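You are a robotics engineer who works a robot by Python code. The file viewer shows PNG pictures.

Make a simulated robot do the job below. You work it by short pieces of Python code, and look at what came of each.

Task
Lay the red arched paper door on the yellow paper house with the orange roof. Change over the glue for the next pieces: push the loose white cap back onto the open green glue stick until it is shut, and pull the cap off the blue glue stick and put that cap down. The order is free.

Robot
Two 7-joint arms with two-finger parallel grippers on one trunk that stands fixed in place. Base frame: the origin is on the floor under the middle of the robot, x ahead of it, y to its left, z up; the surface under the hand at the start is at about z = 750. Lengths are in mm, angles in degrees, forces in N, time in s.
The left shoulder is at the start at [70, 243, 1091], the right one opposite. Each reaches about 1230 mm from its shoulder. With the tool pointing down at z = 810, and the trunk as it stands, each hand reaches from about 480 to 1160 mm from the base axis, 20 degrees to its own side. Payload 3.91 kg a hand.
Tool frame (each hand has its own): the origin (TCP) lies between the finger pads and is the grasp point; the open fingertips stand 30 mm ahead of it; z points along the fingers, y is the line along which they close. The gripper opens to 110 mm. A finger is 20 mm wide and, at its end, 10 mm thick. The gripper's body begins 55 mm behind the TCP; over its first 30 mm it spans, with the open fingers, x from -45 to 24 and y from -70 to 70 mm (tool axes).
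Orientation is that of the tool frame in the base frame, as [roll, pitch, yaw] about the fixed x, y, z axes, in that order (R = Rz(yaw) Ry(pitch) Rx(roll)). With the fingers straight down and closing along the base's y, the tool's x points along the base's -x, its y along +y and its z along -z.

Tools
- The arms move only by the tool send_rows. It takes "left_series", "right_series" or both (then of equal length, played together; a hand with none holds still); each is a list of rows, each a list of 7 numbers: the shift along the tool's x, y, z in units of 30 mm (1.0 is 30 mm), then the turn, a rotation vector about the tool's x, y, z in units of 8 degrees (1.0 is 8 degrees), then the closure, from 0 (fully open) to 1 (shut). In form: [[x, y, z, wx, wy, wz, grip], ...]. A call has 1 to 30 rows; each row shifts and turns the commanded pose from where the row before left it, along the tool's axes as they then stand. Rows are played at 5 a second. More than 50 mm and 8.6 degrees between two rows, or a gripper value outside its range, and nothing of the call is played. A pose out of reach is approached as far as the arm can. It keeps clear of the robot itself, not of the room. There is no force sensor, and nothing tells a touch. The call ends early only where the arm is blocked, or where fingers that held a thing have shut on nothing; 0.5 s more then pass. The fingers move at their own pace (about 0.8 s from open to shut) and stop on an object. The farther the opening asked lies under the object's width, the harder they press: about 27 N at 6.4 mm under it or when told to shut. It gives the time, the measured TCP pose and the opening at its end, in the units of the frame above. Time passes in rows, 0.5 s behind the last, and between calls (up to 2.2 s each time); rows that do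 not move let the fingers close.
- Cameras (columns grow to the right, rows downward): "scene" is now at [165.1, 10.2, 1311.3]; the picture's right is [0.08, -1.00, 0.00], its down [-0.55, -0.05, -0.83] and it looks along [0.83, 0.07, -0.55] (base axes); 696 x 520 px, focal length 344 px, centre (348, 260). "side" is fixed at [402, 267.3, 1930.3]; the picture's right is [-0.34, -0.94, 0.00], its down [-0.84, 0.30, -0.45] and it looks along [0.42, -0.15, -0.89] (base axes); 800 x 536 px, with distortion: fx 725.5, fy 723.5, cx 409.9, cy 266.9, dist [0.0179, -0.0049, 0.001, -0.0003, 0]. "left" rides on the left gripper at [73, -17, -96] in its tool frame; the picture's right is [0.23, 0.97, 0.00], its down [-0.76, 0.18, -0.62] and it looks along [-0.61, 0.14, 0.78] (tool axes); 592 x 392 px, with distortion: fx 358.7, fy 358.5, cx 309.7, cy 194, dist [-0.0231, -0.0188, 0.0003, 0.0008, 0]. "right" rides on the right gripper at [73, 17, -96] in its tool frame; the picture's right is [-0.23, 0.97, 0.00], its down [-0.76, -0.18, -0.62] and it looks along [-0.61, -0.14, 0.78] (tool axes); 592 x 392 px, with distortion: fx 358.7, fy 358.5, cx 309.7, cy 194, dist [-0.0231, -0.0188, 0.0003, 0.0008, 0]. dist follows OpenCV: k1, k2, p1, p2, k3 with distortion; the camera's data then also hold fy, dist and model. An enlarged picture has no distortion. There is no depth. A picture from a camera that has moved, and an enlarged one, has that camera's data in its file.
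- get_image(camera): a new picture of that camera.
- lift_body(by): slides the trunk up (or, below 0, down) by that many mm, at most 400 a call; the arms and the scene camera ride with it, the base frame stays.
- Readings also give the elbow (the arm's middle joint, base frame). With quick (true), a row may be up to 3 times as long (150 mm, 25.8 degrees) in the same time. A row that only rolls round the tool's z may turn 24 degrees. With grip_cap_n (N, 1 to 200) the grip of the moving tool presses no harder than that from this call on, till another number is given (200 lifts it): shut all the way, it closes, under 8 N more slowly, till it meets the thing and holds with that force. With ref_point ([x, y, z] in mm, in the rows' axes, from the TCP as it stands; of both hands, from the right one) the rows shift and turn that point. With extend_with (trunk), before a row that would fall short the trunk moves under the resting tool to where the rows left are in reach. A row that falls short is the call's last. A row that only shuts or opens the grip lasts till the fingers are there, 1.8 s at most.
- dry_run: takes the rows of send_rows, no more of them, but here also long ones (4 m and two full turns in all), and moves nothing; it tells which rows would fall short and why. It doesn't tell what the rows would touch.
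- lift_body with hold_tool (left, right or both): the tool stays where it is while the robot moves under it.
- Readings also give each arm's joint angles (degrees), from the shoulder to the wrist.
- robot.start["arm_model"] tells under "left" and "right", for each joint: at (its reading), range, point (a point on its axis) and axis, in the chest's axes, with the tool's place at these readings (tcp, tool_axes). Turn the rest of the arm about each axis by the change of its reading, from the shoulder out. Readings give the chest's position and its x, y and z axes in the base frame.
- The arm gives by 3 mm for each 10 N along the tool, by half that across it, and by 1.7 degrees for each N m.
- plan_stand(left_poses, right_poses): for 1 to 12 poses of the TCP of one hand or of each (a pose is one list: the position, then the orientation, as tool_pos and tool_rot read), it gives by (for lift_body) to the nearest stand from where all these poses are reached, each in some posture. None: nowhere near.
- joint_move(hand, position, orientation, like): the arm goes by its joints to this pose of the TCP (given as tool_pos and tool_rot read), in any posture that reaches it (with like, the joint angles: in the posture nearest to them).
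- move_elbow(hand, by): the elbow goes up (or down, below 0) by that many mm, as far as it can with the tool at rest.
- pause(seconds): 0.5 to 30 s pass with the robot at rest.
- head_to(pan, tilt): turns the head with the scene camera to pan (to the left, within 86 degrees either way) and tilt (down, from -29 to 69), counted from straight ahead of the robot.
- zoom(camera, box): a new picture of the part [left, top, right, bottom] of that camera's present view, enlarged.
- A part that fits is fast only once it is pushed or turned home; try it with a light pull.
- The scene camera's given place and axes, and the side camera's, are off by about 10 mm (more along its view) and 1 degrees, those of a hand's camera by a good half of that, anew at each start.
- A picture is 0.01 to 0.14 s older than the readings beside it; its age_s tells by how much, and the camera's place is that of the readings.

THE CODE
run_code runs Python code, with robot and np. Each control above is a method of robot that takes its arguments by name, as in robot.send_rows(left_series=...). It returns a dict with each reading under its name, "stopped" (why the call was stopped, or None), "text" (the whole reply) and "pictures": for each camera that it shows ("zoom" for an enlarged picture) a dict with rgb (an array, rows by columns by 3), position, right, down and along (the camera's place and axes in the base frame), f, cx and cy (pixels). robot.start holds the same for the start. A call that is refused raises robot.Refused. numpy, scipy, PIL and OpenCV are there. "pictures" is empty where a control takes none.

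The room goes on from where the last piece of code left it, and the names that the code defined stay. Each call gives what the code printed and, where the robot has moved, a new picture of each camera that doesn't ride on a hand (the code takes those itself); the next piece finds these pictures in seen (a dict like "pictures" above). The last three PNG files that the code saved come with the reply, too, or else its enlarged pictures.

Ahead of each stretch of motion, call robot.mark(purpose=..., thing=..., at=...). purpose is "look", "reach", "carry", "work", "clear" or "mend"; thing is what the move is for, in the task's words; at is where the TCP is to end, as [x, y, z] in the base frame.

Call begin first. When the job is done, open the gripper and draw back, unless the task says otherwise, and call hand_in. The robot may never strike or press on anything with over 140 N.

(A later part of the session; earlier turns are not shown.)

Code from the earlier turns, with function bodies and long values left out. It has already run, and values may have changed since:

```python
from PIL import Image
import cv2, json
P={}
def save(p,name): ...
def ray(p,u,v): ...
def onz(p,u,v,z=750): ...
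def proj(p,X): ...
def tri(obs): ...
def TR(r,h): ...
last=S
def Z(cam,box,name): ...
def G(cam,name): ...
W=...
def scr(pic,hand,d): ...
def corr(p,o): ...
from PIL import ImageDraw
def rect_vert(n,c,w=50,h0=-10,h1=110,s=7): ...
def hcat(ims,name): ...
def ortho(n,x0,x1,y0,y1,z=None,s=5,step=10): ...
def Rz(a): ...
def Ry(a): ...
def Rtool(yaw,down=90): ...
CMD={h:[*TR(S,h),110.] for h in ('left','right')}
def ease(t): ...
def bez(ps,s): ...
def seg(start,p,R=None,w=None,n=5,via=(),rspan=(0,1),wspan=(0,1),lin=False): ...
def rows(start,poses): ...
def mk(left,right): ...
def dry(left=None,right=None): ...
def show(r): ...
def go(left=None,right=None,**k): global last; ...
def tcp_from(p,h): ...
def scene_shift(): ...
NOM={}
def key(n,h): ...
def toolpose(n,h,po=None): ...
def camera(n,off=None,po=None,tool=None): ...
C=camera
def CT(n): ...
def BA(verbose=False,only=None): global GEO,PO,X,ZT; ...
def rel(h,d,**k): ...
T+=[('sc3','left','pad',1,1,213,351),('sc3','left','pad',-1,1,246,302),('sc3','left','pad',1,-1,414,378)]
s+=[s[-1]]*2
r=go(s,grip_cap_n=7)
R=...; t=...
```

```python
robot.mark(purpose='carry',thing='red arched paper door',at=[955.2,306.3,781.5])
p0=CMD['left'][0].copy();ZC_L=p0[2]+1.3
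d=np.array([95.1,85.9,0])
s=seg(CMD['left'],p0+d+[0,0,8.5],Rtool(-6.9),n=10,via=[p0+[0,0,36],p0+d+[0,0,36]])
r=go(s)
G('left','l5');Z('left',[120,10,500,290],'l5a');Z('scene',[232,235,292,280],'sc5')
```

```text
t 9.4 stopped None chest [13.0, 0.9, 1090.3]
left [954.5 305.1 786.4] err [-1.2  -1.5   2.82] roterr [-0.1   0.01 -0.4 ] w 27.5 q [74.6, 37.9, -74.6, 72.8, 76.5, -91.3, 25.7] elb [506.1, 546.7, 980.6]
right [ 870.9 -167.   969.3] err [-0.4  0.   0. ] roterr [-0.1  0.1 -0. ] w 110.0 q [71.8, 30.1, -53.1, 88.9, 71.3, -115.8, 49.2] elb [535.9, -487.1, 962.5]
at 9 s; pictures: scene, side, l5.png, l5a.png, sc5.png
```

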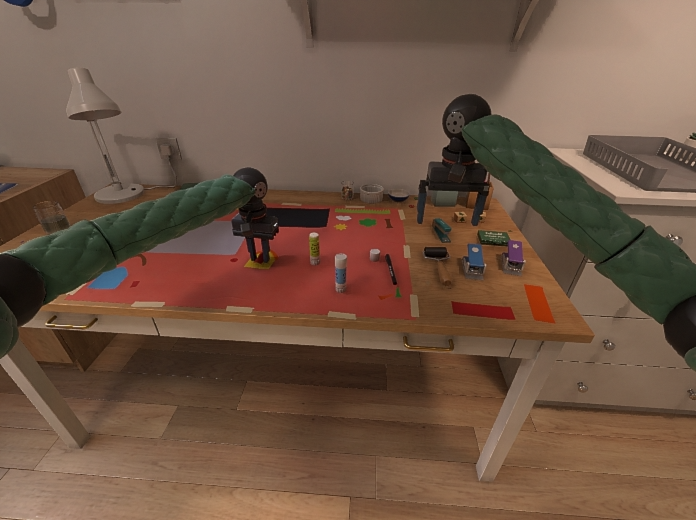

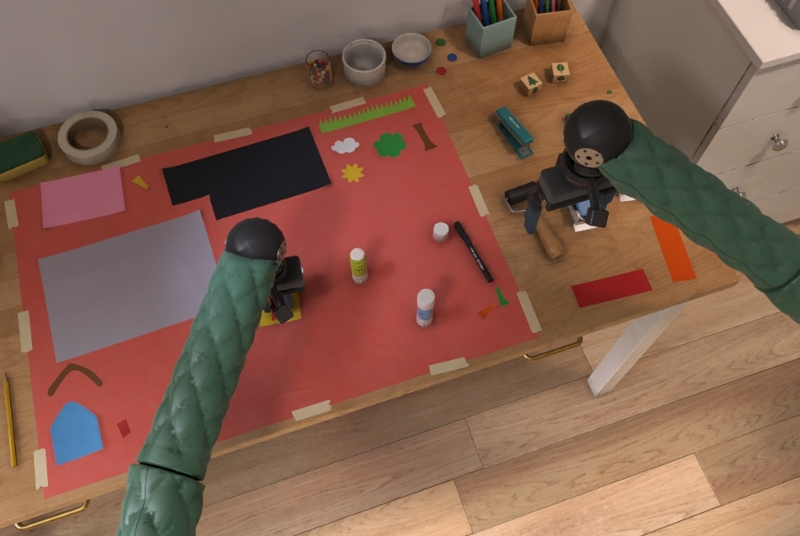

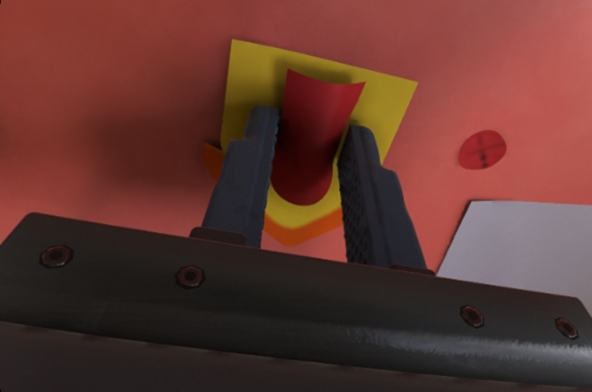

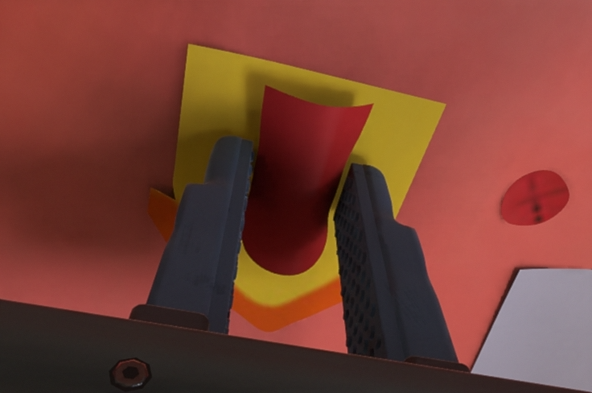

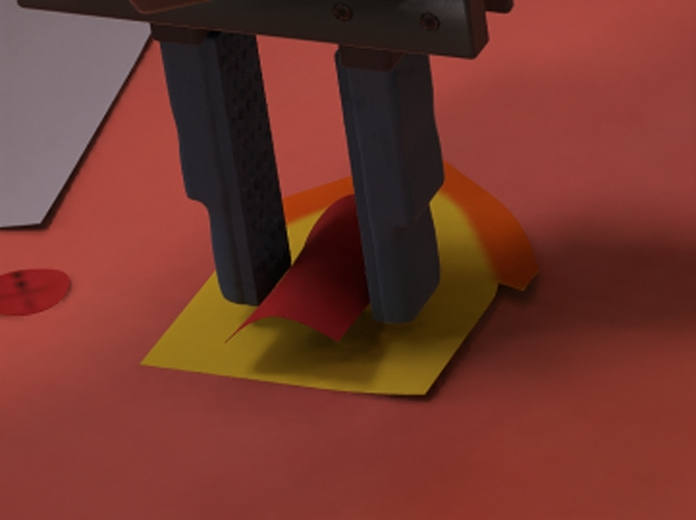

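```python
W['house_bl'][1]+=[('l5a',446,103),('sc5',140,363)];W['house_br'][1]+=[('l5a',189,43),('sc5',425,395)];W['grey_br'][1].append(('l5a',519,268))
scr('sc5','left',{-1:(342,11),-2:(429,21)})
BA()
t,R=toolpose('l5a','left');print(t,'gap',t[2]-30-ZT)
for k in ('house_bl','house_br'): print(k,R.T@(X[k]-t))
for nm,a,b in (('bl',(373,103),(225,342)),('br',(265,86),(338,341))):
    Xk,e=tri([(C('l5a'),*a),(C('sc5'),*b)]);print(nm,Xk,e,R.T@(Xk-t))
```

```text
Traceback (most recent call last):
  File "code23", line 2, in <module>
    W['house_bl'][1]+=[('l5a',446,103),('sc5',140,363)];W['house_br'][1]+=[('l5a',189,43),('sc5',425,395)];W['grey_br'][1].append(('l5a',519,268))
    ~~~~~~~~~~~~~^^^
TypeError: 'tuple' object does not support item assignment
at 9 s; pictures: none, as the robot has not moved
```

```python
print(W['house_bl'])
W['house_br'][1].extend([('l5a',189,43),('sc5',425,395)]);W['grey_br'][1].append(('l5a',519,268))
scr('sc5','left',{-1:(342,11),-2:(429,21)})
BA()
t,R=toolpose('l5a','left');print(t,'gap',t[2]-30-ZT)
for k in ('house_bl','house_br'): print(k,R.T@(X[k]-t))
for nm,a,b in (('bl',(373,103),(225,342)),('br',(265,86),(338,341))):
    Xk,e=tri([(C('l5a'),*a),(C('sc5'),*b)]);print(nm,Xk,e,R.T@(Xk-t))
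```

```text
('near', [('scD', 257, 184), ('l0a', 382, 265), ('l1', 508, 241.5), ('sc1', 98, 219), ('l5a', 446, 103), ('sc5', 140, 363)])
scene [-2.03 13.55  9.52  0.2   0.99 -0.26] [1.24 1.54 1.37 0.1  0.08 0.05]
side [ 2.98 -2.02 -1.9  -0.32  0.2  -1.06] [1.6  2.19 1.91 0.1  0.08 0.07]
left [ 0.06  2.67 -4.03 -0.39  0.02 -0.12] [0.24 0.39 0.46 0.13 0.09 0.08]
right [-4.34  3.45  4.12  0.48  0.05  0.02] [0.24 0.39 0.45 0.14 0.1  0.1 ]
(0.0, 'left') [ 0.04 -0.51 -0.03 -0.02 -0.03 -0.08]
(0.0, 'right') [ 0.11  0.08 -0.18  0.03 -0.01 -0.04]
(3.4, 'left') [ 0.59 -0.26 -0.23  0.01 -0.06  0.02]
(4.3, 'left') [-1.22  0.38  0.94 -0.01  0.07  0.  ]
(4.9, 'left') [ 0.1  -0.28 -0.55 -0.04  0.07  0.09]
(9.4, 'left') [ 0.18  0.63  0.32 -0.1   0.01 -0.04]
zt 749.1387464919667 0.6169073991196942 geo [  9.73  30.    23.39  25.24  45.94 -64.25   0.95] cost 51.78063161904054 400
door_bl [833.43 240.4  749.95] [0.48 0.4  0.67]
door_br [829.05 207.18 750.93] [0.47 0.38 0.66]
house_br [919.59 273.96 752.17] [0.58 0.44 0.73]
house_bl [928.77 345.89 750.54] [0.7  0.56 0.77]
green_top [966.08 151.89 840.18] [0.89 0.51 0.95]
blue_top [850.6   69.16 848.34] [0.79 0.49 0.9 ]
cap_top [1000.16  -15.47  775.52] [1.04 0.63 1.07]
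  out ('tapeR_nr', 'r0a', array([0.31, 2.01]))
[954.68 305.73 786.72] gap 7.579419351292131
house_bl [30.83 36.65 36.05]
house_br [ 30.75 -35.87  34.67]
bl [927.72 323.66 759.06] [0.1, 0.1] [29.03 14.44 27.61]
br [924.62 294.91 763.25] [0.2, 0.2] [ 28.44 -14.49  23.52]
at 9 s; pictures: none, as the robot has not moved
```

```python
s=rel('left',[0.6,0.0,-5.3],n=2)
s+=seg(s[-1],s[-1][0],w=40,n=4)
r=go(s)
Z('left',[120,10,500,290],'l6a');Z('scene',[232,235,292,280],'sc6')
```

```text
t 10.9 stopped None chest [12.9, 0.9, 1090.3]
left [956.3 306.8 782.5] err [-0.    0.2   4.22] roterr [-0.15 -0.39  0.2 ] w 39.5 q [74.3, 37.9, -74.6, 72.8, 76.1, -90.8, 26.2] elb [504.8, 546.2, 977.3]
right [ 870.9 -167.   969.2] err [-0.4  0.  -0.1] roterr [-0.1  0.1 -0. ] w 110.0 q [71.8, 30.1, -53.1, 88.9, 71.3, -115.8, 49.2] elb [535.9, -487.1, 962.5]
at 11 s; pictures: scene, side, l6a.png, sc6.png
```

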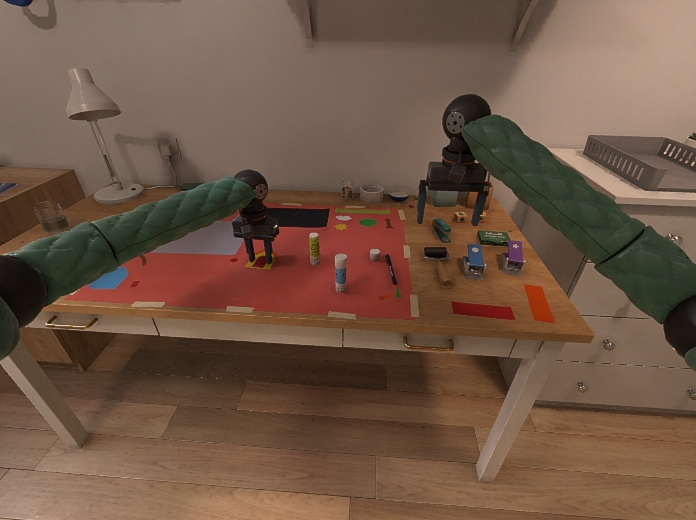

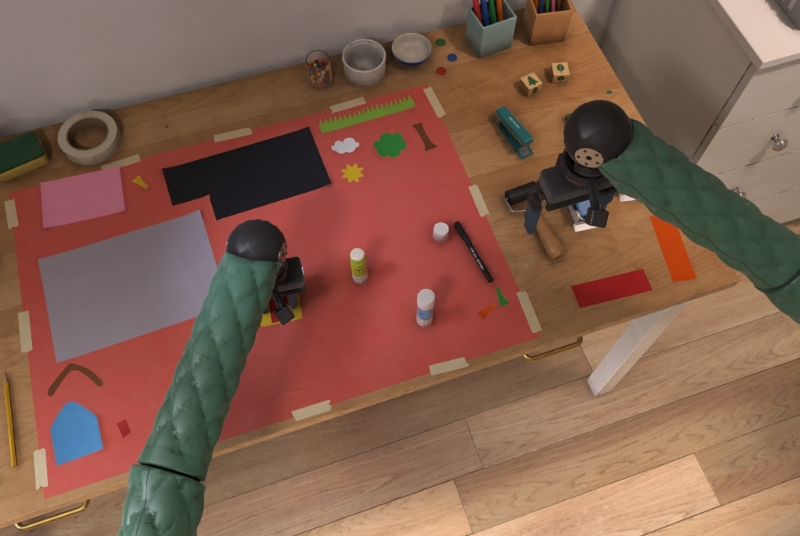

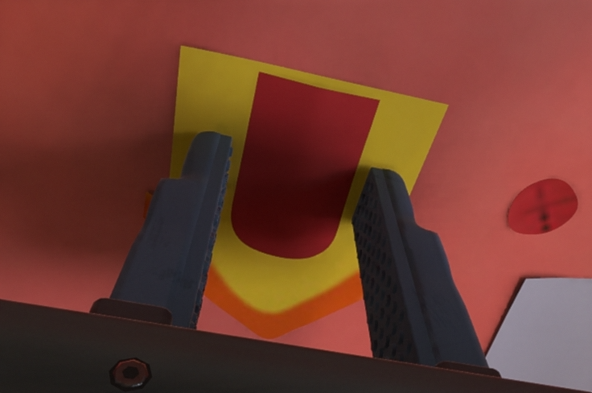

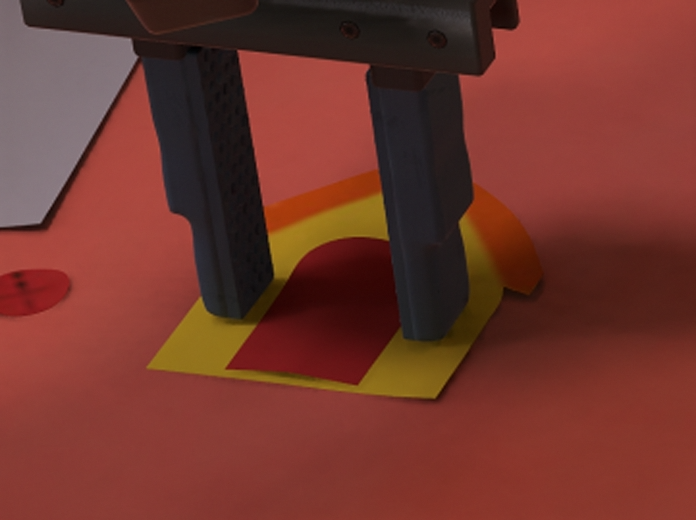

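```python
from scipy.spatial import cKDTree
ZT0=749.4
CAP=X['cap_top'][:2].copy();GREEN=X['green_top'][:2].copy();BLUE=X['blue_top'][:2].copy()
def box(x,y,z,st=5):
    g=[np.linspace(a,b,max(2,int(abs(b-a)/st)+1)) for a,b in (x,y,z)]
    return np.stack(np.meshgrid(*g),-1).reshape(-1,3)
def cloud(h,pose,fingers=True):
    p,R,w=pose;parts=[box((-24,24),(-58,58),(-80,-55)),box((-45,24),(-66,66),(-115,-72))]
    for s in (1,-1):
        parts.append(box((-12,12),(s*w/2,s*(w/2+16)),(-75,-45)))
        if fingers: parts+= [box((-10,10),(s*w/2,s*(w/2+15)),(-55,0),3),box((-10,10),(s*w/2,s*(w/2+10)),(0,30),3)]
    b=box((-46,46),(-46,46),(-235,-115),8);parts.append(b[np.hypot(b[:,0],b[:,1])<47])
    parts.append(NOM[h][0]+box((-18,18),(-18,18),(-32,2))@NOM[h][1].T)
    return p+np.concatenate(parts)@R.T
def cyl_d(pts,c,hh,r=14.3):
    dr=np.hypot(pts[:,0]-c[0],pts[:,1]-c[1])-r;dz=pts[:,2]-ZT0-hh
    return np.min(np.where((dr<0)&(dz<0),np.maximum(dr,dz),np.hypot(np.maximum(dr,0),np.maximum(dz,0))))
OBJ={'green':(GREEN,92),'blue':(BLUE,100),'cap':(CAP,27)}
def check(left=None,right=None):
    n=max(len(left or []),len(right or []));out=[]
    for i in range(n):
        cs={h:cloud(h,(s[min(i,len(s)-1)] if s else CMD[h])) for h,s in (('left',left),('right',right))}
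        row=[cKDTree(cs['left']).query(cs['right'])[0].min()]
        for h in cs: row+=[cs[h][:,2].min()-ZT0]+[cyl_d(cs[h],*o) for o in OBJ.values()]
        out.append(row)
    out=np.array(out);nm=['hands']+[h+'-'+k for h in ('L','R') for k in ['table',*OBJ]]
    print({k:(round(float(out[:,i].min())),int(out[:,i].argmin())) for i,k in enumerate(nm)})
    kw,_=mk(left,right)
    for k,v in kw.items(): v=np.array(v);print(k,(np.linalg.norm(v[:,:3],axis=1)*30).round(0),(np.linalg.norm(v[:,3:6],axis=1)*8).round(1))
EL=np.array([-0.5,-0.5,3.0])   # left: measured minus my tracked command
LTH=-82;Rl=Rtool(LTH,16);PLG=np.array([*BLUE,ZT0+43])-Rl[:,2]*10
pre=PLG-Rl[:,2]*50
Lp=seg(CMD['left'],pre-EL,Rl,56,n=18,via=[CMD['left'][0]+[0,0,110],pre-Rl[:,2]*130-EL],rspan=(0.08,0.97),wspan=(0.2,0.7))
RYAW=75
Rp=[CMD['right']]*3+seg(CMD['right'],[*BLUE,ZT0+100+30+25],Rtool(RYAW),50,n=15,via=[[BLUE[0],BLUE[1]-10,965]],wspan=(0.1,.8))
check(Lp,Rp);dry(Lp,Rp)
L2=seg(Lp[-1],PLG-EL,n=4);R2=seg(Rp[-1],[*BLUE,ZT0+77+30],n=4)
check(L2,R2);dry(Lp+L2,Rp+R2)
```

```text
{'hands': (66, 17), 'L-table': (-19, 17), 'L-green': (63, 12), 'L-blue': (24, 17), 'L-cap': (152, 17), 'R-table': (125, 17), 'R-green': (105, 17), 'R-blue': (27, 17), 'R-cap': (156, 17)}
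left_series [ 5.  9. 11. 14. 17. 19. 20. 21. 22. 22. 21. 20. 19. 17. 14. 11.  9.  5.] [0.  1.1 3.1 4.5 5.8 6.9 7.8 8.5 8.9 9.  8.9 8.4 7.7 6.8 5.7 4.4 3.  0.9]
right_series [ 0.  0.  0.  6. 11. 14. 18. 21. 23. 24. 24. 24. 23. 21. 18. 14. 11.  6.] [0.  0.  0.  1.9 3.1 4.2 5.2 6.  6.6 7.  7.1 7.  6.6 6.  5.2 4.2 3.1 1.9]
every row is in reach
{'hands': (19, 3), 'L-table': (-33, 3), 'L-green': (45, 3), 'L-blue': (13, 2), 'L-cap': (115, 3), 'R-table': (77, 3), 'R-green': (99, 3), 'R-blue': (11, 2), 'R-cap': (131, 3)}
left_series [220.  16.  16.   9.] [101.4   0.    0.    0. ]
right_series [248.  16.  16.   8.] [75.  0.  0.  0.]
every row is in reach
at 11 s; pictures: scene, side
```

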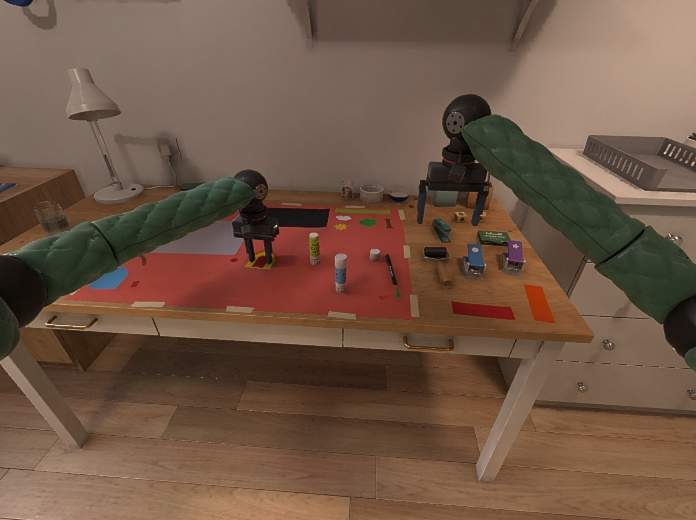

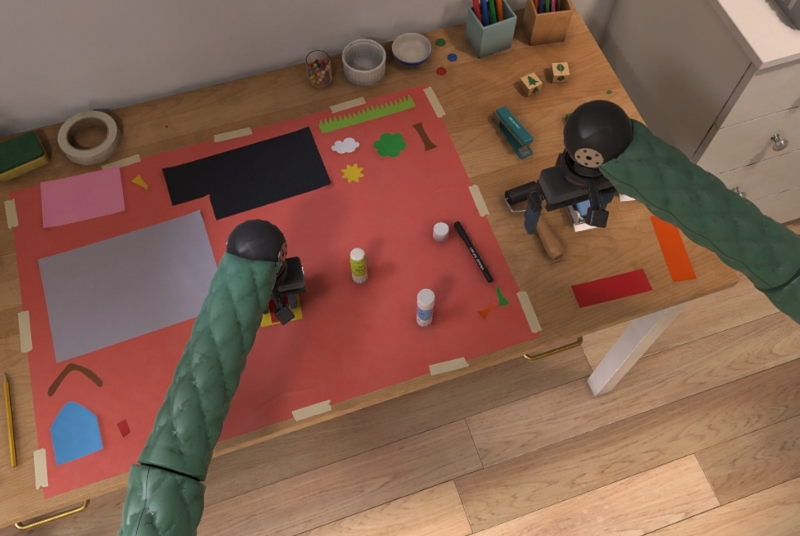

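```python
LTH=-75;Rl=Rtool(LTH,40);PLG=np.array([*BLUE,ZT0+41])-Rl[:,2]*10
pre=PLG-Rl[:,2]*50
Lp=seg(CMD['left'],pre-EL,Rl,56,n=15,via=[CMD['left'][0]+[0,0,100],pre-Rl[:,2]*90-EL],rspan=(0.05,1),wspan=(0.2,0.7))
RYAW=75
Rp=seg(CMD['right'],[*BLUE,ZT0+100+30+25],Rtool(RYAW),50,n=15,via=[[BLUE[0],BLUE[1]-10,965]],wspan=(0.1,.8))
check(Lp,Rp);dry(Lp,Rp)
L2=seg(Lp[-1],PLG-EL,n=4);R2=seg(Rp[-1],[*BLUE,ZT0+77+30],n=4)
check(L2,R2);dry(Lp+L2,Rp+R2)
print([round(cloud('left',q)[:,2].min()-ZT0+3) for q in Lp])
```

```text
{'hands': (40, 14), 'L-table': (6, 0), 'L-green': (59, 9), 'L-blue': (18, 14), 'L-cap': (152, 14), 'R-table': (125, 14), 'R-green': (105, 14), 'R-blue': (27, 14), 'R-cap': (156, 14)}
left_series [ 7. 12. 16. 20. 23. 25. 27. 27. 27. 25. 23. 20. 16. 12.  7.] [0.4 2.6 4.  5.3 6.5 7.4 8.  8.2 8.2 7.8 7.2 6.2 5.  3.7 2.2]
right_series [ 6. 11. 14. 18. 21. 23. 24. 24. 24. 23. 21. 18. 14. 11.  6.] [1.9 3.1 4.2 5.2 6.  6.6 7.  7.1 7.  6.6 6.  5.2 4.2 3.1 1.9]
every row is in reach
{'hands': (4, 3), 'L-table': (17, 3), 'L-green': (53, 3), 'L-blue': (13, 1), 'L-cap': (116, 3), 'R-table': (77, 3), 'R-green': (99, 3), 'R-blue': (11, 2), 'R-cap': (131, 3)}
left_series [234.  16.  16.   9.] [82.7  0.   0.   0. ]
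right_series [248.  16.  16.   8.] [75.  0.  0.  0.]
every row is in reach
[9, 20, 33, 48, 61, 71, 77, 80, 81, 78, 74, 68, 62, 56, 53]
at 11 s; pictures: scene, side
```

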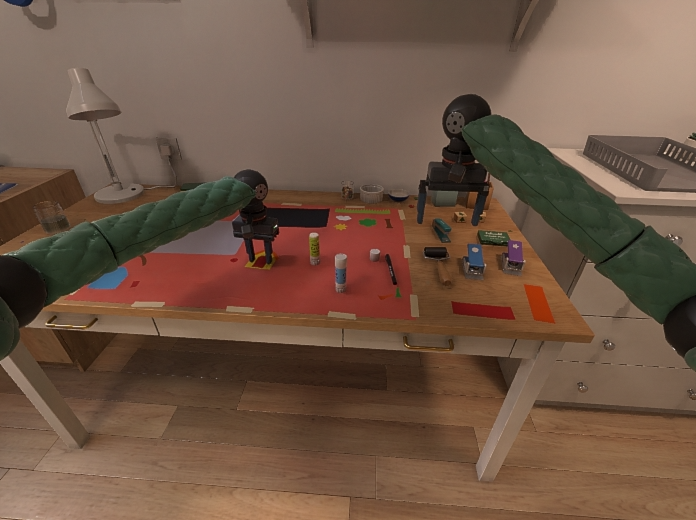

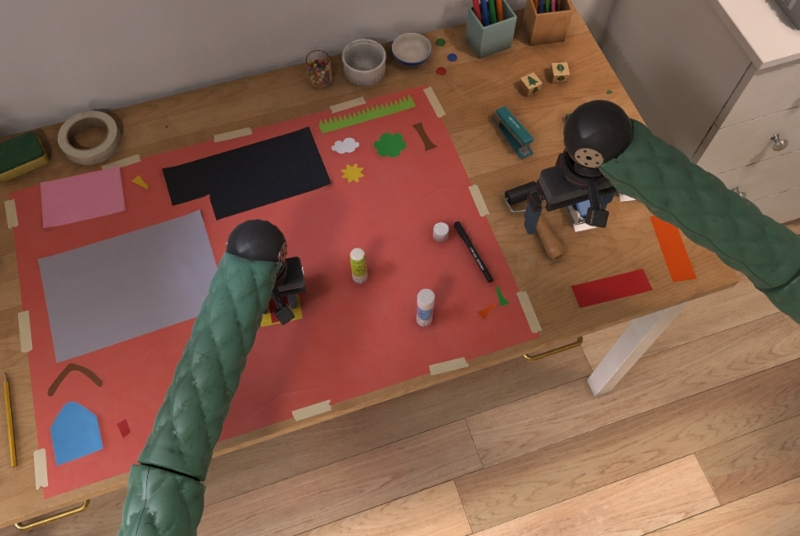

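```python
for lth,dn,ry,rd in ((-88,40,90,90),(-85,38,85,90),(-85,40,80,80),(-80,40,75,75),(-90,38,85,90),(-90,38,90,90)):
    Rl=Rtool(lth,dn);PLG=np.array([*BLUE,ZT0+42])-Rl[:,2]*14
    Rr=Rtool(ry,rd);PR=np.array([*BLUE,ZT0+87])-Rr[:,2]*20
    a=cloud('left',[PLG,Rl,27]);b=cloud('right',[PR,Rr,28]);d,i=cKDTree(a).query(b);j=d.argmin()
    a2=cloud('left',[PLG,Rl,27],False);b2=cloud('right',[PR,Rr,50])
    print(lth,dn,ry,rd,'all',d.min().round(1),b[j]-[*BLUE,ZT0],'body',cKDTree(a2).query(b2)[0].min().round(1),'table',(a[:,2].min()-ZT0).round(1),'green',cyl_d(a,*OBJ['green']).round(1))
```

```text
-88 40 90 90 all 10.0 [-24.  10.  77.] body 25.6 table 24.1 green 38.0
-85 38 85 90 all 9.0 [-23.04  12.05  77.  ] body 23.1 table 24.3 green 42.0
-85 40 80 80 all 7.2 [-21.62  15.58  78.89] body 18.8 table 24.1 green 42.0
-80 40 75 75 all 5.5 [-20.01  18.04  79.93] body 13.6 table 24.1 green 48.2
-90 38 85 90 all 10.3 [-23.04  12.05  77.  ] body 26.4 table 24.3 green 35.2
-90 38 90 90 all 11.4 [-14.  10.  77.] body 29.1 table 24.3 green 35.2
at 11 s; pictures: none, as the robot has not moved
```

```python
LTH=-90;Rl=Rtool(LTH,37);PLG=np.array([*BLUE,ZT0+41])-Rl[:,2]*14
pre=PLG-Rl[:,2]*45
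Lp=seg(CMD['left'],pre-EL,Rl,52,n=17,via=[CMD['left'][0]+[0,0,100],pre-Rl[:,2]*110-EL],rspan=(0.05,1),wspan=(0.2,0.7))
RYAW=88
Rp=seg(CMD['right'],[*BLUE,ZT0+100+30+22],Rtool(RYAW),48,n=17,via=[[BLUE[0],BLUE[1]-10,965]],wspan=(0.1,.8))
check(Lp,Rp)
L2=seg(Lp[-1],PLG-EL,n=4);R2=seg(Rp[-1],[*BLUE,ZT0+77+30],n=4)
kw,_=mk(Lp+L2,Rp+R2);tx=robot.dry_run(**kw)['text'];print(tx)
if tx.startswith('every row'):
    robot.mark(purpose='reach',thing='blue glue stick',at=[float(a) for a in PLG])
    r=go(Lp,Rp,grip_cap_n=200)
    G('left','l7');G('right','r7');Z('scene',[270,200,390,300],'sc7')
```

```text
{'hands': (51, 16), 'L-table': (5, 0), 'L-green': (45, 16), 'L-blue': (17, 16), 'L-cap': (143, 16), 'R-table': (122, 16), 'R-green': (100, 16), 'R-blue': (24, 16), 'R-cap': (155, 16)}
left_series [ 6.  9. 13. 16. 18. 20. 22. 23. 23. 23. 22. 21. 18. 16. 13.  9.  6.] [0.2 2.4 3.7 4.9 6.  7.  7.7 8.2 8.4 8.4 8.1 7.6 6.8 5.9 4.7 3.5 2.2]
right_series [ 5.  9. 12. 15. 17. 19. 21. 21. 22. 21. 21. 19. 17. 15. 12.  9.  5.] [1.9 3.  4.  5.  5.8 6.5 7.  7.3 7.4 7.3 7.  6.5 5.8 5.  4.  3.  1.9]
every row is in reach
t 15.4 stopped None chest [13.4, 1.8, 1091.0]
left [850.7 115.1 826.2] err [-0.4  -1.68  3.29] roterr [-0.2   0.06  0.22] w 51.8 q [57.1, 40.0, -56.1, 91.2, 105.9, -65.6, -54.0] elb [444.4, 568.3, 874.0]
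right [849.7  67.3 904.2] err [-0.9  -1.86  2.8 ] roterr [-0.2   0.11 -0.1 ] w 48.0 q [82.7, 16.9, -77.9, 83.2, 81.2, -98.9, -23.1] elb [593.2, -365.8, 1032.7]
at 15 s; pictures: scene, side, l7.png, r7.png, sc7.png
```

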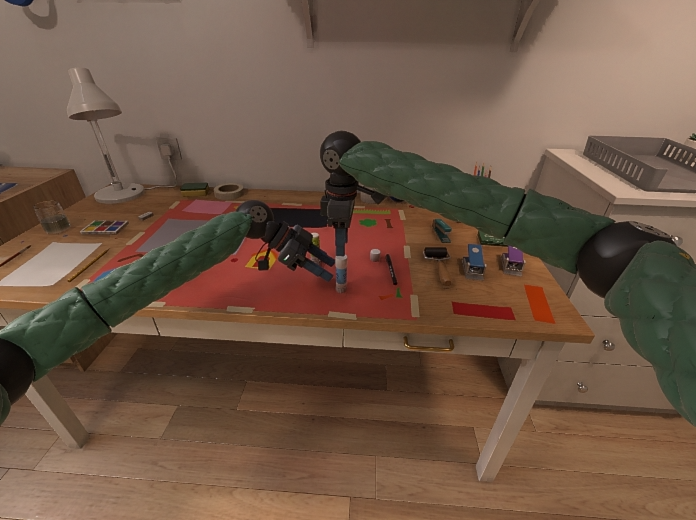

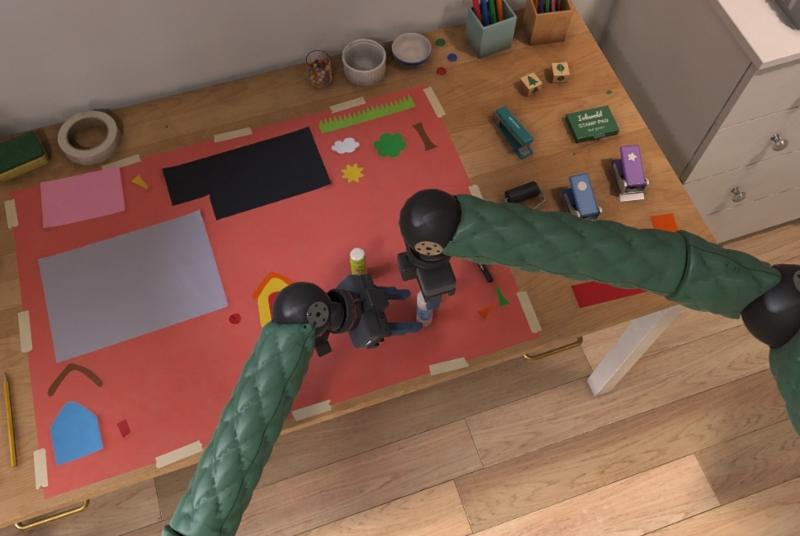

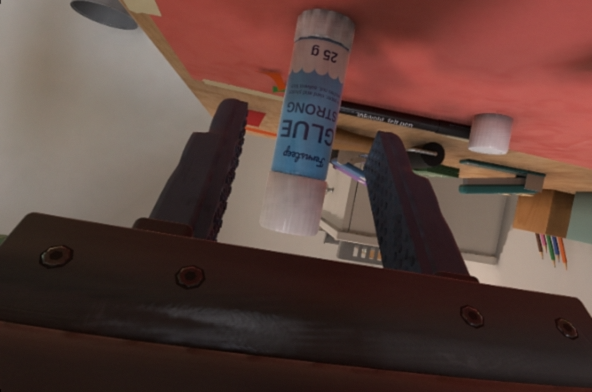

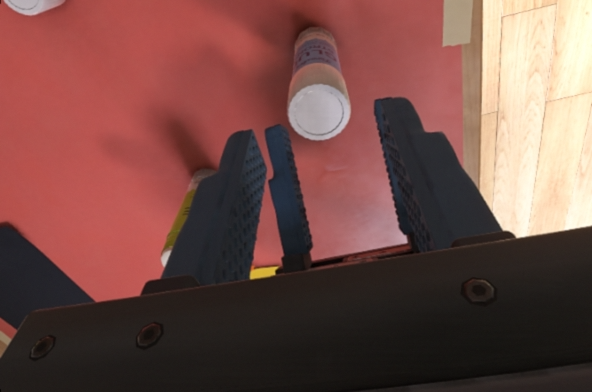

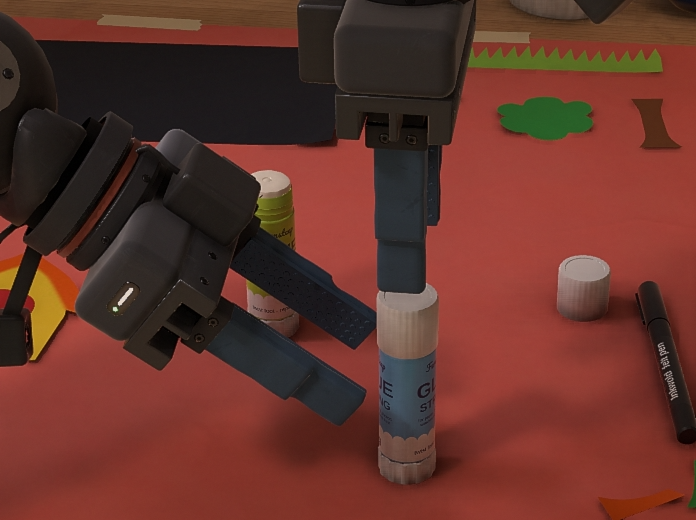

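```python
def circ(c,r,z,n=72):
    a=np.linspace(0,2*np.pi,n,endpoint=False);return np.stack([c[0]+r*np.cos(a),c[1]+r*np.sin(a),np.full(n,z)],-1)
def overlay(n,ptsl,name,cam=None,s=2):
    p=C(n) if cam is None else cam
    im=Image.fromarray(np.asarray(p['rgb']).astype(np.uint8));im=im.resize((im.width*s,im.height*s),Image.BICUBIC);dr=ImageDraw.Draw(im)
    for pts in ptsl:
        for u,v in (proj(p,pts)+0.5)*s-0.5: dr.ellipse([u-1,v-1,u+1,v+1],fill='lime')
    im.save(name+'.png')
Z('left',[130,0,500,245],'l7a');Z('right',[230,20,420,146],'r7a')
m=[circ(BLUE,14.2,848.3),circ(BLUE,14.3,848.3-26.3),circ(BLUE,14,ZT)]
overlay('l7a',m,'ov1');overlay('r7a',m+[circ(BLUE,0,848.3,1)],'ov2')
save(P['r7a'],'r7a')
```

```text
at 15 s; pictures: ov1.png, ov2.png, r7a.png
```

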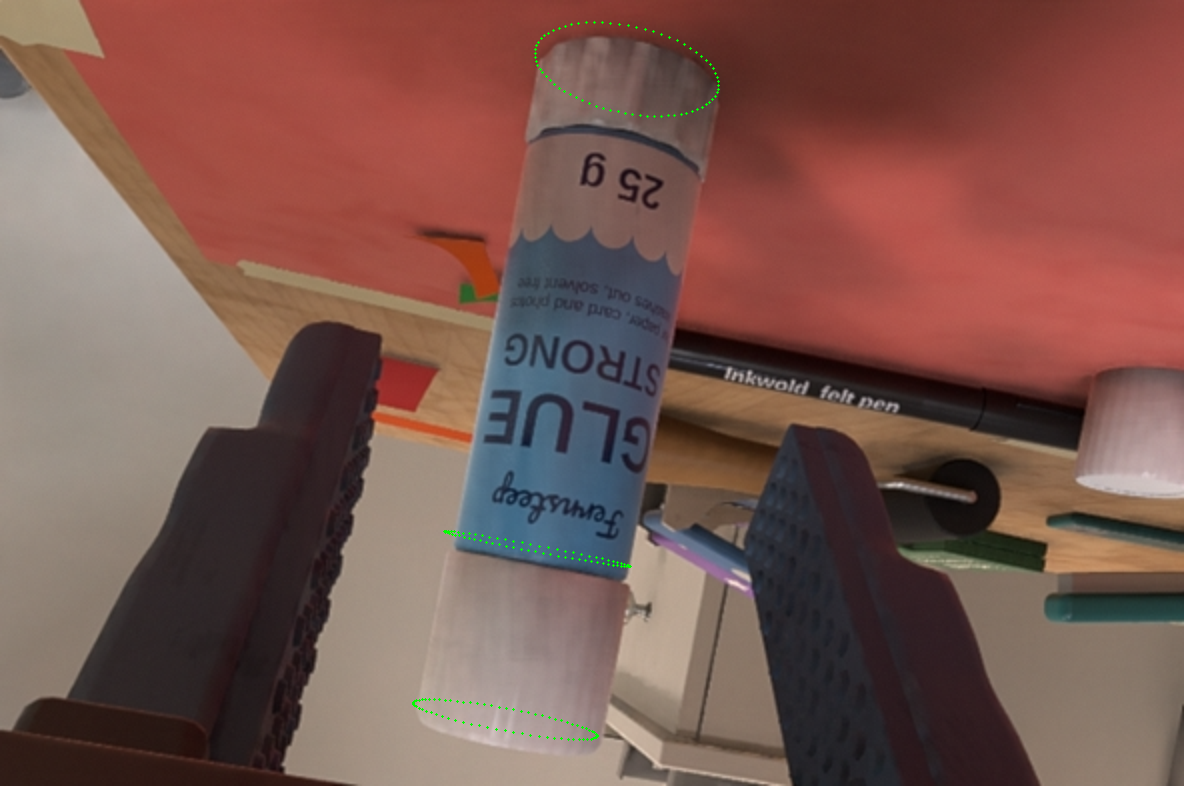

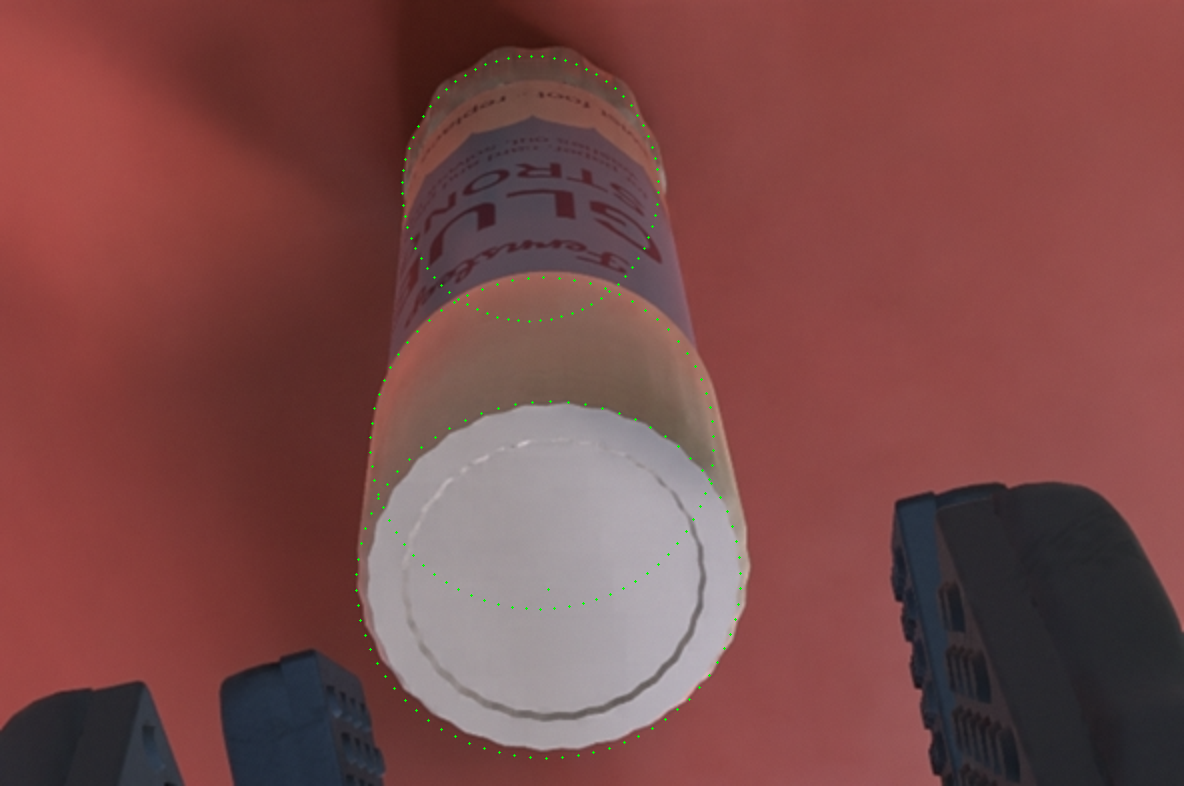

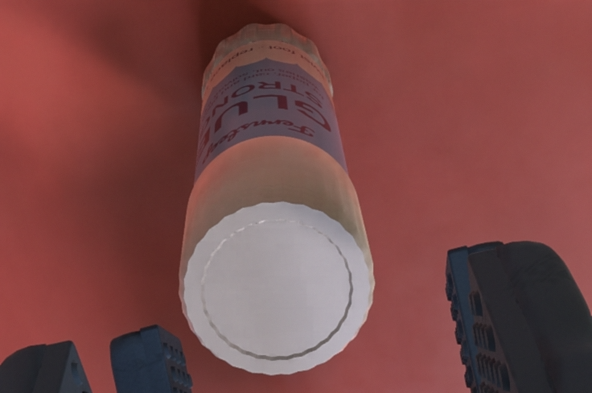

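```python
dl=PLG+[0,0,1.5]-TR(last,'left')[0];dr_=np.array([850.3,68.6,856.0])-TR(last,'right')[0]
Ls=rel('left',dl,n=5,w=42);Ls+=seg(Ls[-1],Ls[-1][0],w=14,n=4)
Rs=[CMD['right']]*2+rel('right',dr_,n=7,w=40)
r=go(Ls,Rs)
G('left','l8');Z('right',[180,60,460,246],'r8a');Z('scene',[290,220,390,295],'sc8')
```

```text
t 17.9 stopped None chest [13.5, 1.6, 1090.9]
left [849.4  80.1 800.8] err [-1.59 -1.92  3.77] roterr [-0.2   0.12 -0.26] w 25.3 q [56.1, 37.1, -57.1, 90.0, 103.8, -64.2, -53.9] elb [457.5, 541.2, 855.5]
right [850.9  70.2 856.1] err [-0.3  -0.26  2.9 ] roterr [0.1 0.1 0. ] w 38.9 q [79.8, 16.9, -78.9, 82.9, 78.8, -96.4, -23.6] elb [592.1, -366.0, 1004.9]
at 18 s; pictures: scene, side, l8.png, r8a.png, sc8.png
```

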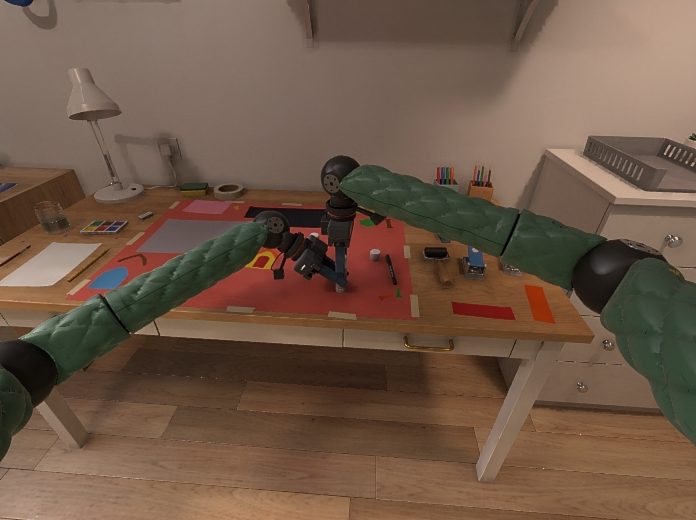

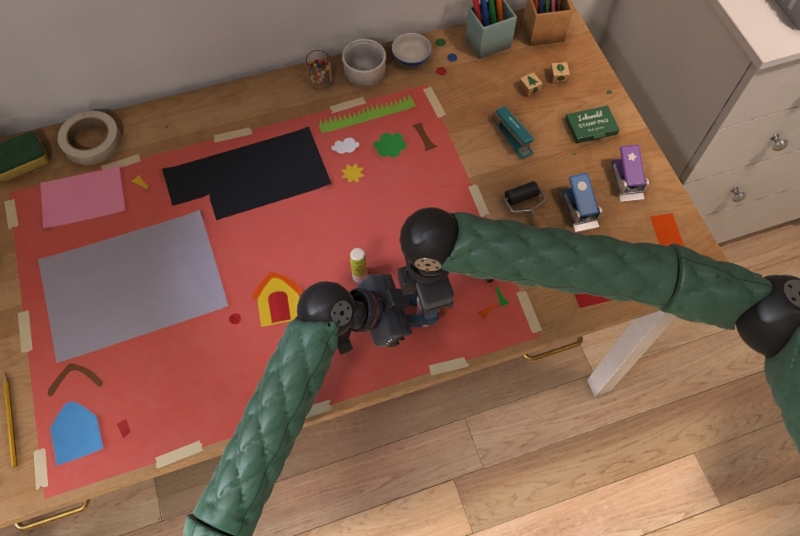

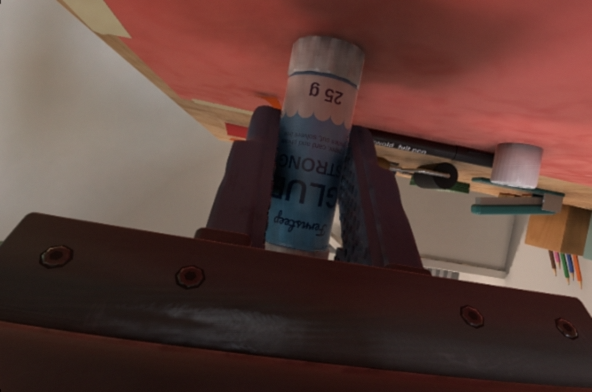

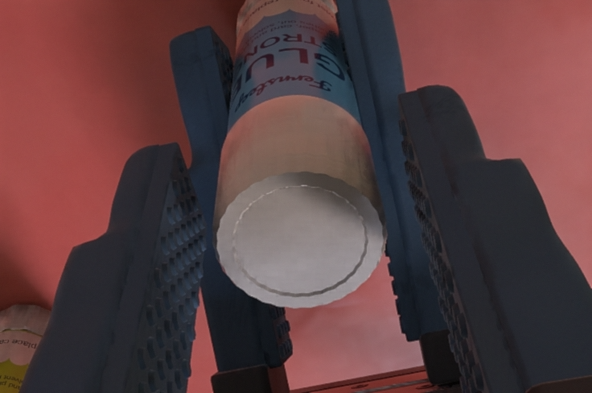

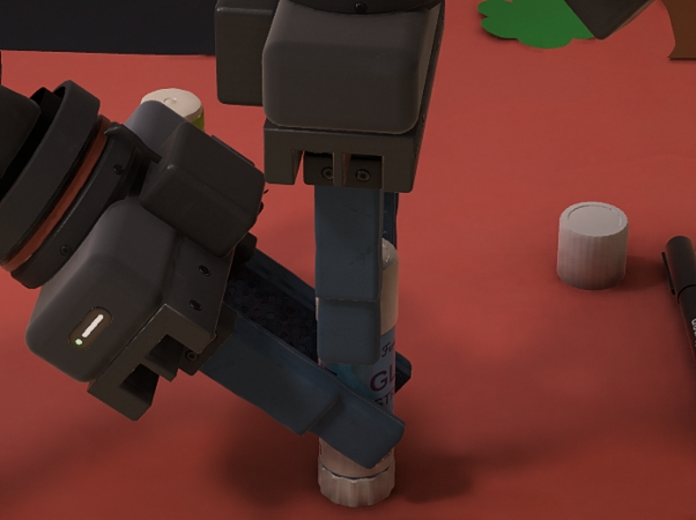

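```python
def rect_tool(n,z,c=(0,0),half=20,s=15,cam=None,rings=(10.9,14.2)):
    p=CT(n) if cam is None else cam
    g=np.arange(-half,half,1/s);A,B=np.meshgrid(g,g)
    Xs=np.stack([c[0]-B,c[1]+A,np.full_like(A,z)],-1)   # picture right=+y, up=+x (tool)
    uv=proj(p,Xs).astype(np.float32)
    im=Image.fromarray(cv2.remap(np.asarray(p['rgb']).astype(np.uint8),uv[...,0],uv[...,1],cv2.INTER_CUBIC));dr=ImageDraw.Draw(im);m=half*s
    for r_ in rings:
        for a in np.linspace(0,2*np.pi,36,endpoint=False):
            u,v=m+r_*s*np.cos(a),m+r_*s*np.sin(a);dr.ellipse([u-1,v-1,u+1,v+1],fill='lime')
    dr.line([(m-6,m),(m+6,m)],fill='lime');dr.line([(m,m-6),(m,m+6)],fill='lime')
    return im
c7=onz(CT('r7a'),277,289,904.2-849);c8=onz(CT('r8a'),299,241.5,856.1-849);print(c7,c8)
hcat([rect_tool('r7a',c7[2],c7),rect_tool('r8a',c8[2],c8)],'rt')
overlay('r8a',[circ(c8,14.3,c8[2]+26.3),circ(c8,14,c8[2]),np.array([[9.73,s*(38.9/2+.95),30] for s in (1,-1)])],'ov1',CT('r8a'))
```

```text
[-1.02 -0.25 55.2 ] [-1.39 -0.47  7.1 ]
at 18 s; pictures: rt.png, ov1.png
```

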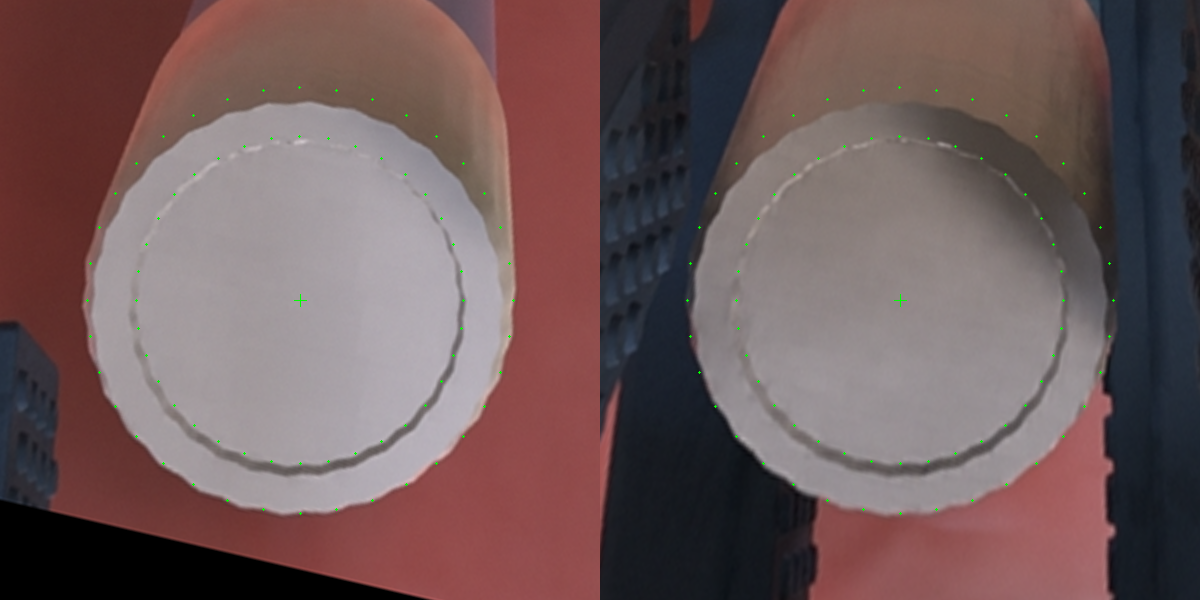

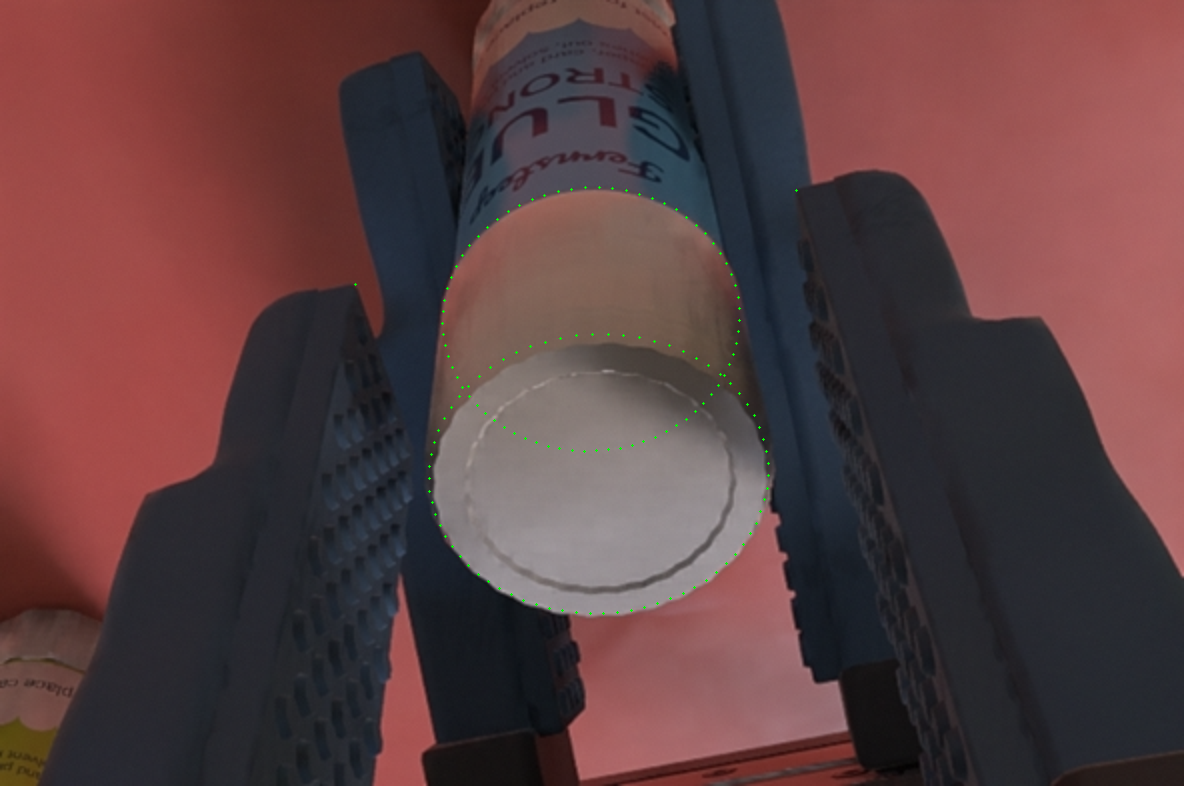

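```python
robot.mark(purpose='work',thing='cap of the blue glue stick',at=[851.3,70.8,888.0])
s=rel('right',[0.5,0.8,0],n=4,w=14);s+=[s[-1]]
p1=s[-1][0]
for dz in (1.5,3.5,6,8.5,11,14,17.5,22,27,32): s.append([p1+[0,0,dz],s[-1][1],14])
r=go(None,s)
G('left','l9');Z('right',[180,30,460,216],'r9a');Z('scene',[290,220,390,295],'sc9')
```

```text
t 22.0 stopped None chest [13.4, 1.6, 1090.7]
left [849.4  79.7 800.7] err [-1.59 -2.32  3.67] roterr [-0.2   0.12 -0.26] w 25.3 q [56.1, 37.0, -57.1, 90.0, 103.7, -64.2, -53.9] elb [453.9, 541.9, 857.9]
right [849.8  70.1 889.3] err [-1.9  -1.16  4.1 ] roterr [ 0.01  0.3  -0.  ] w 28.0 q [81.8, 16.7, -78.3, 82.8, 80.7, -98.1, -23.4] elb [596.0, -364.3, 1024.5]
at 22 s; pictures: scene, side, l9.png, r9a.png, sc9.png
```

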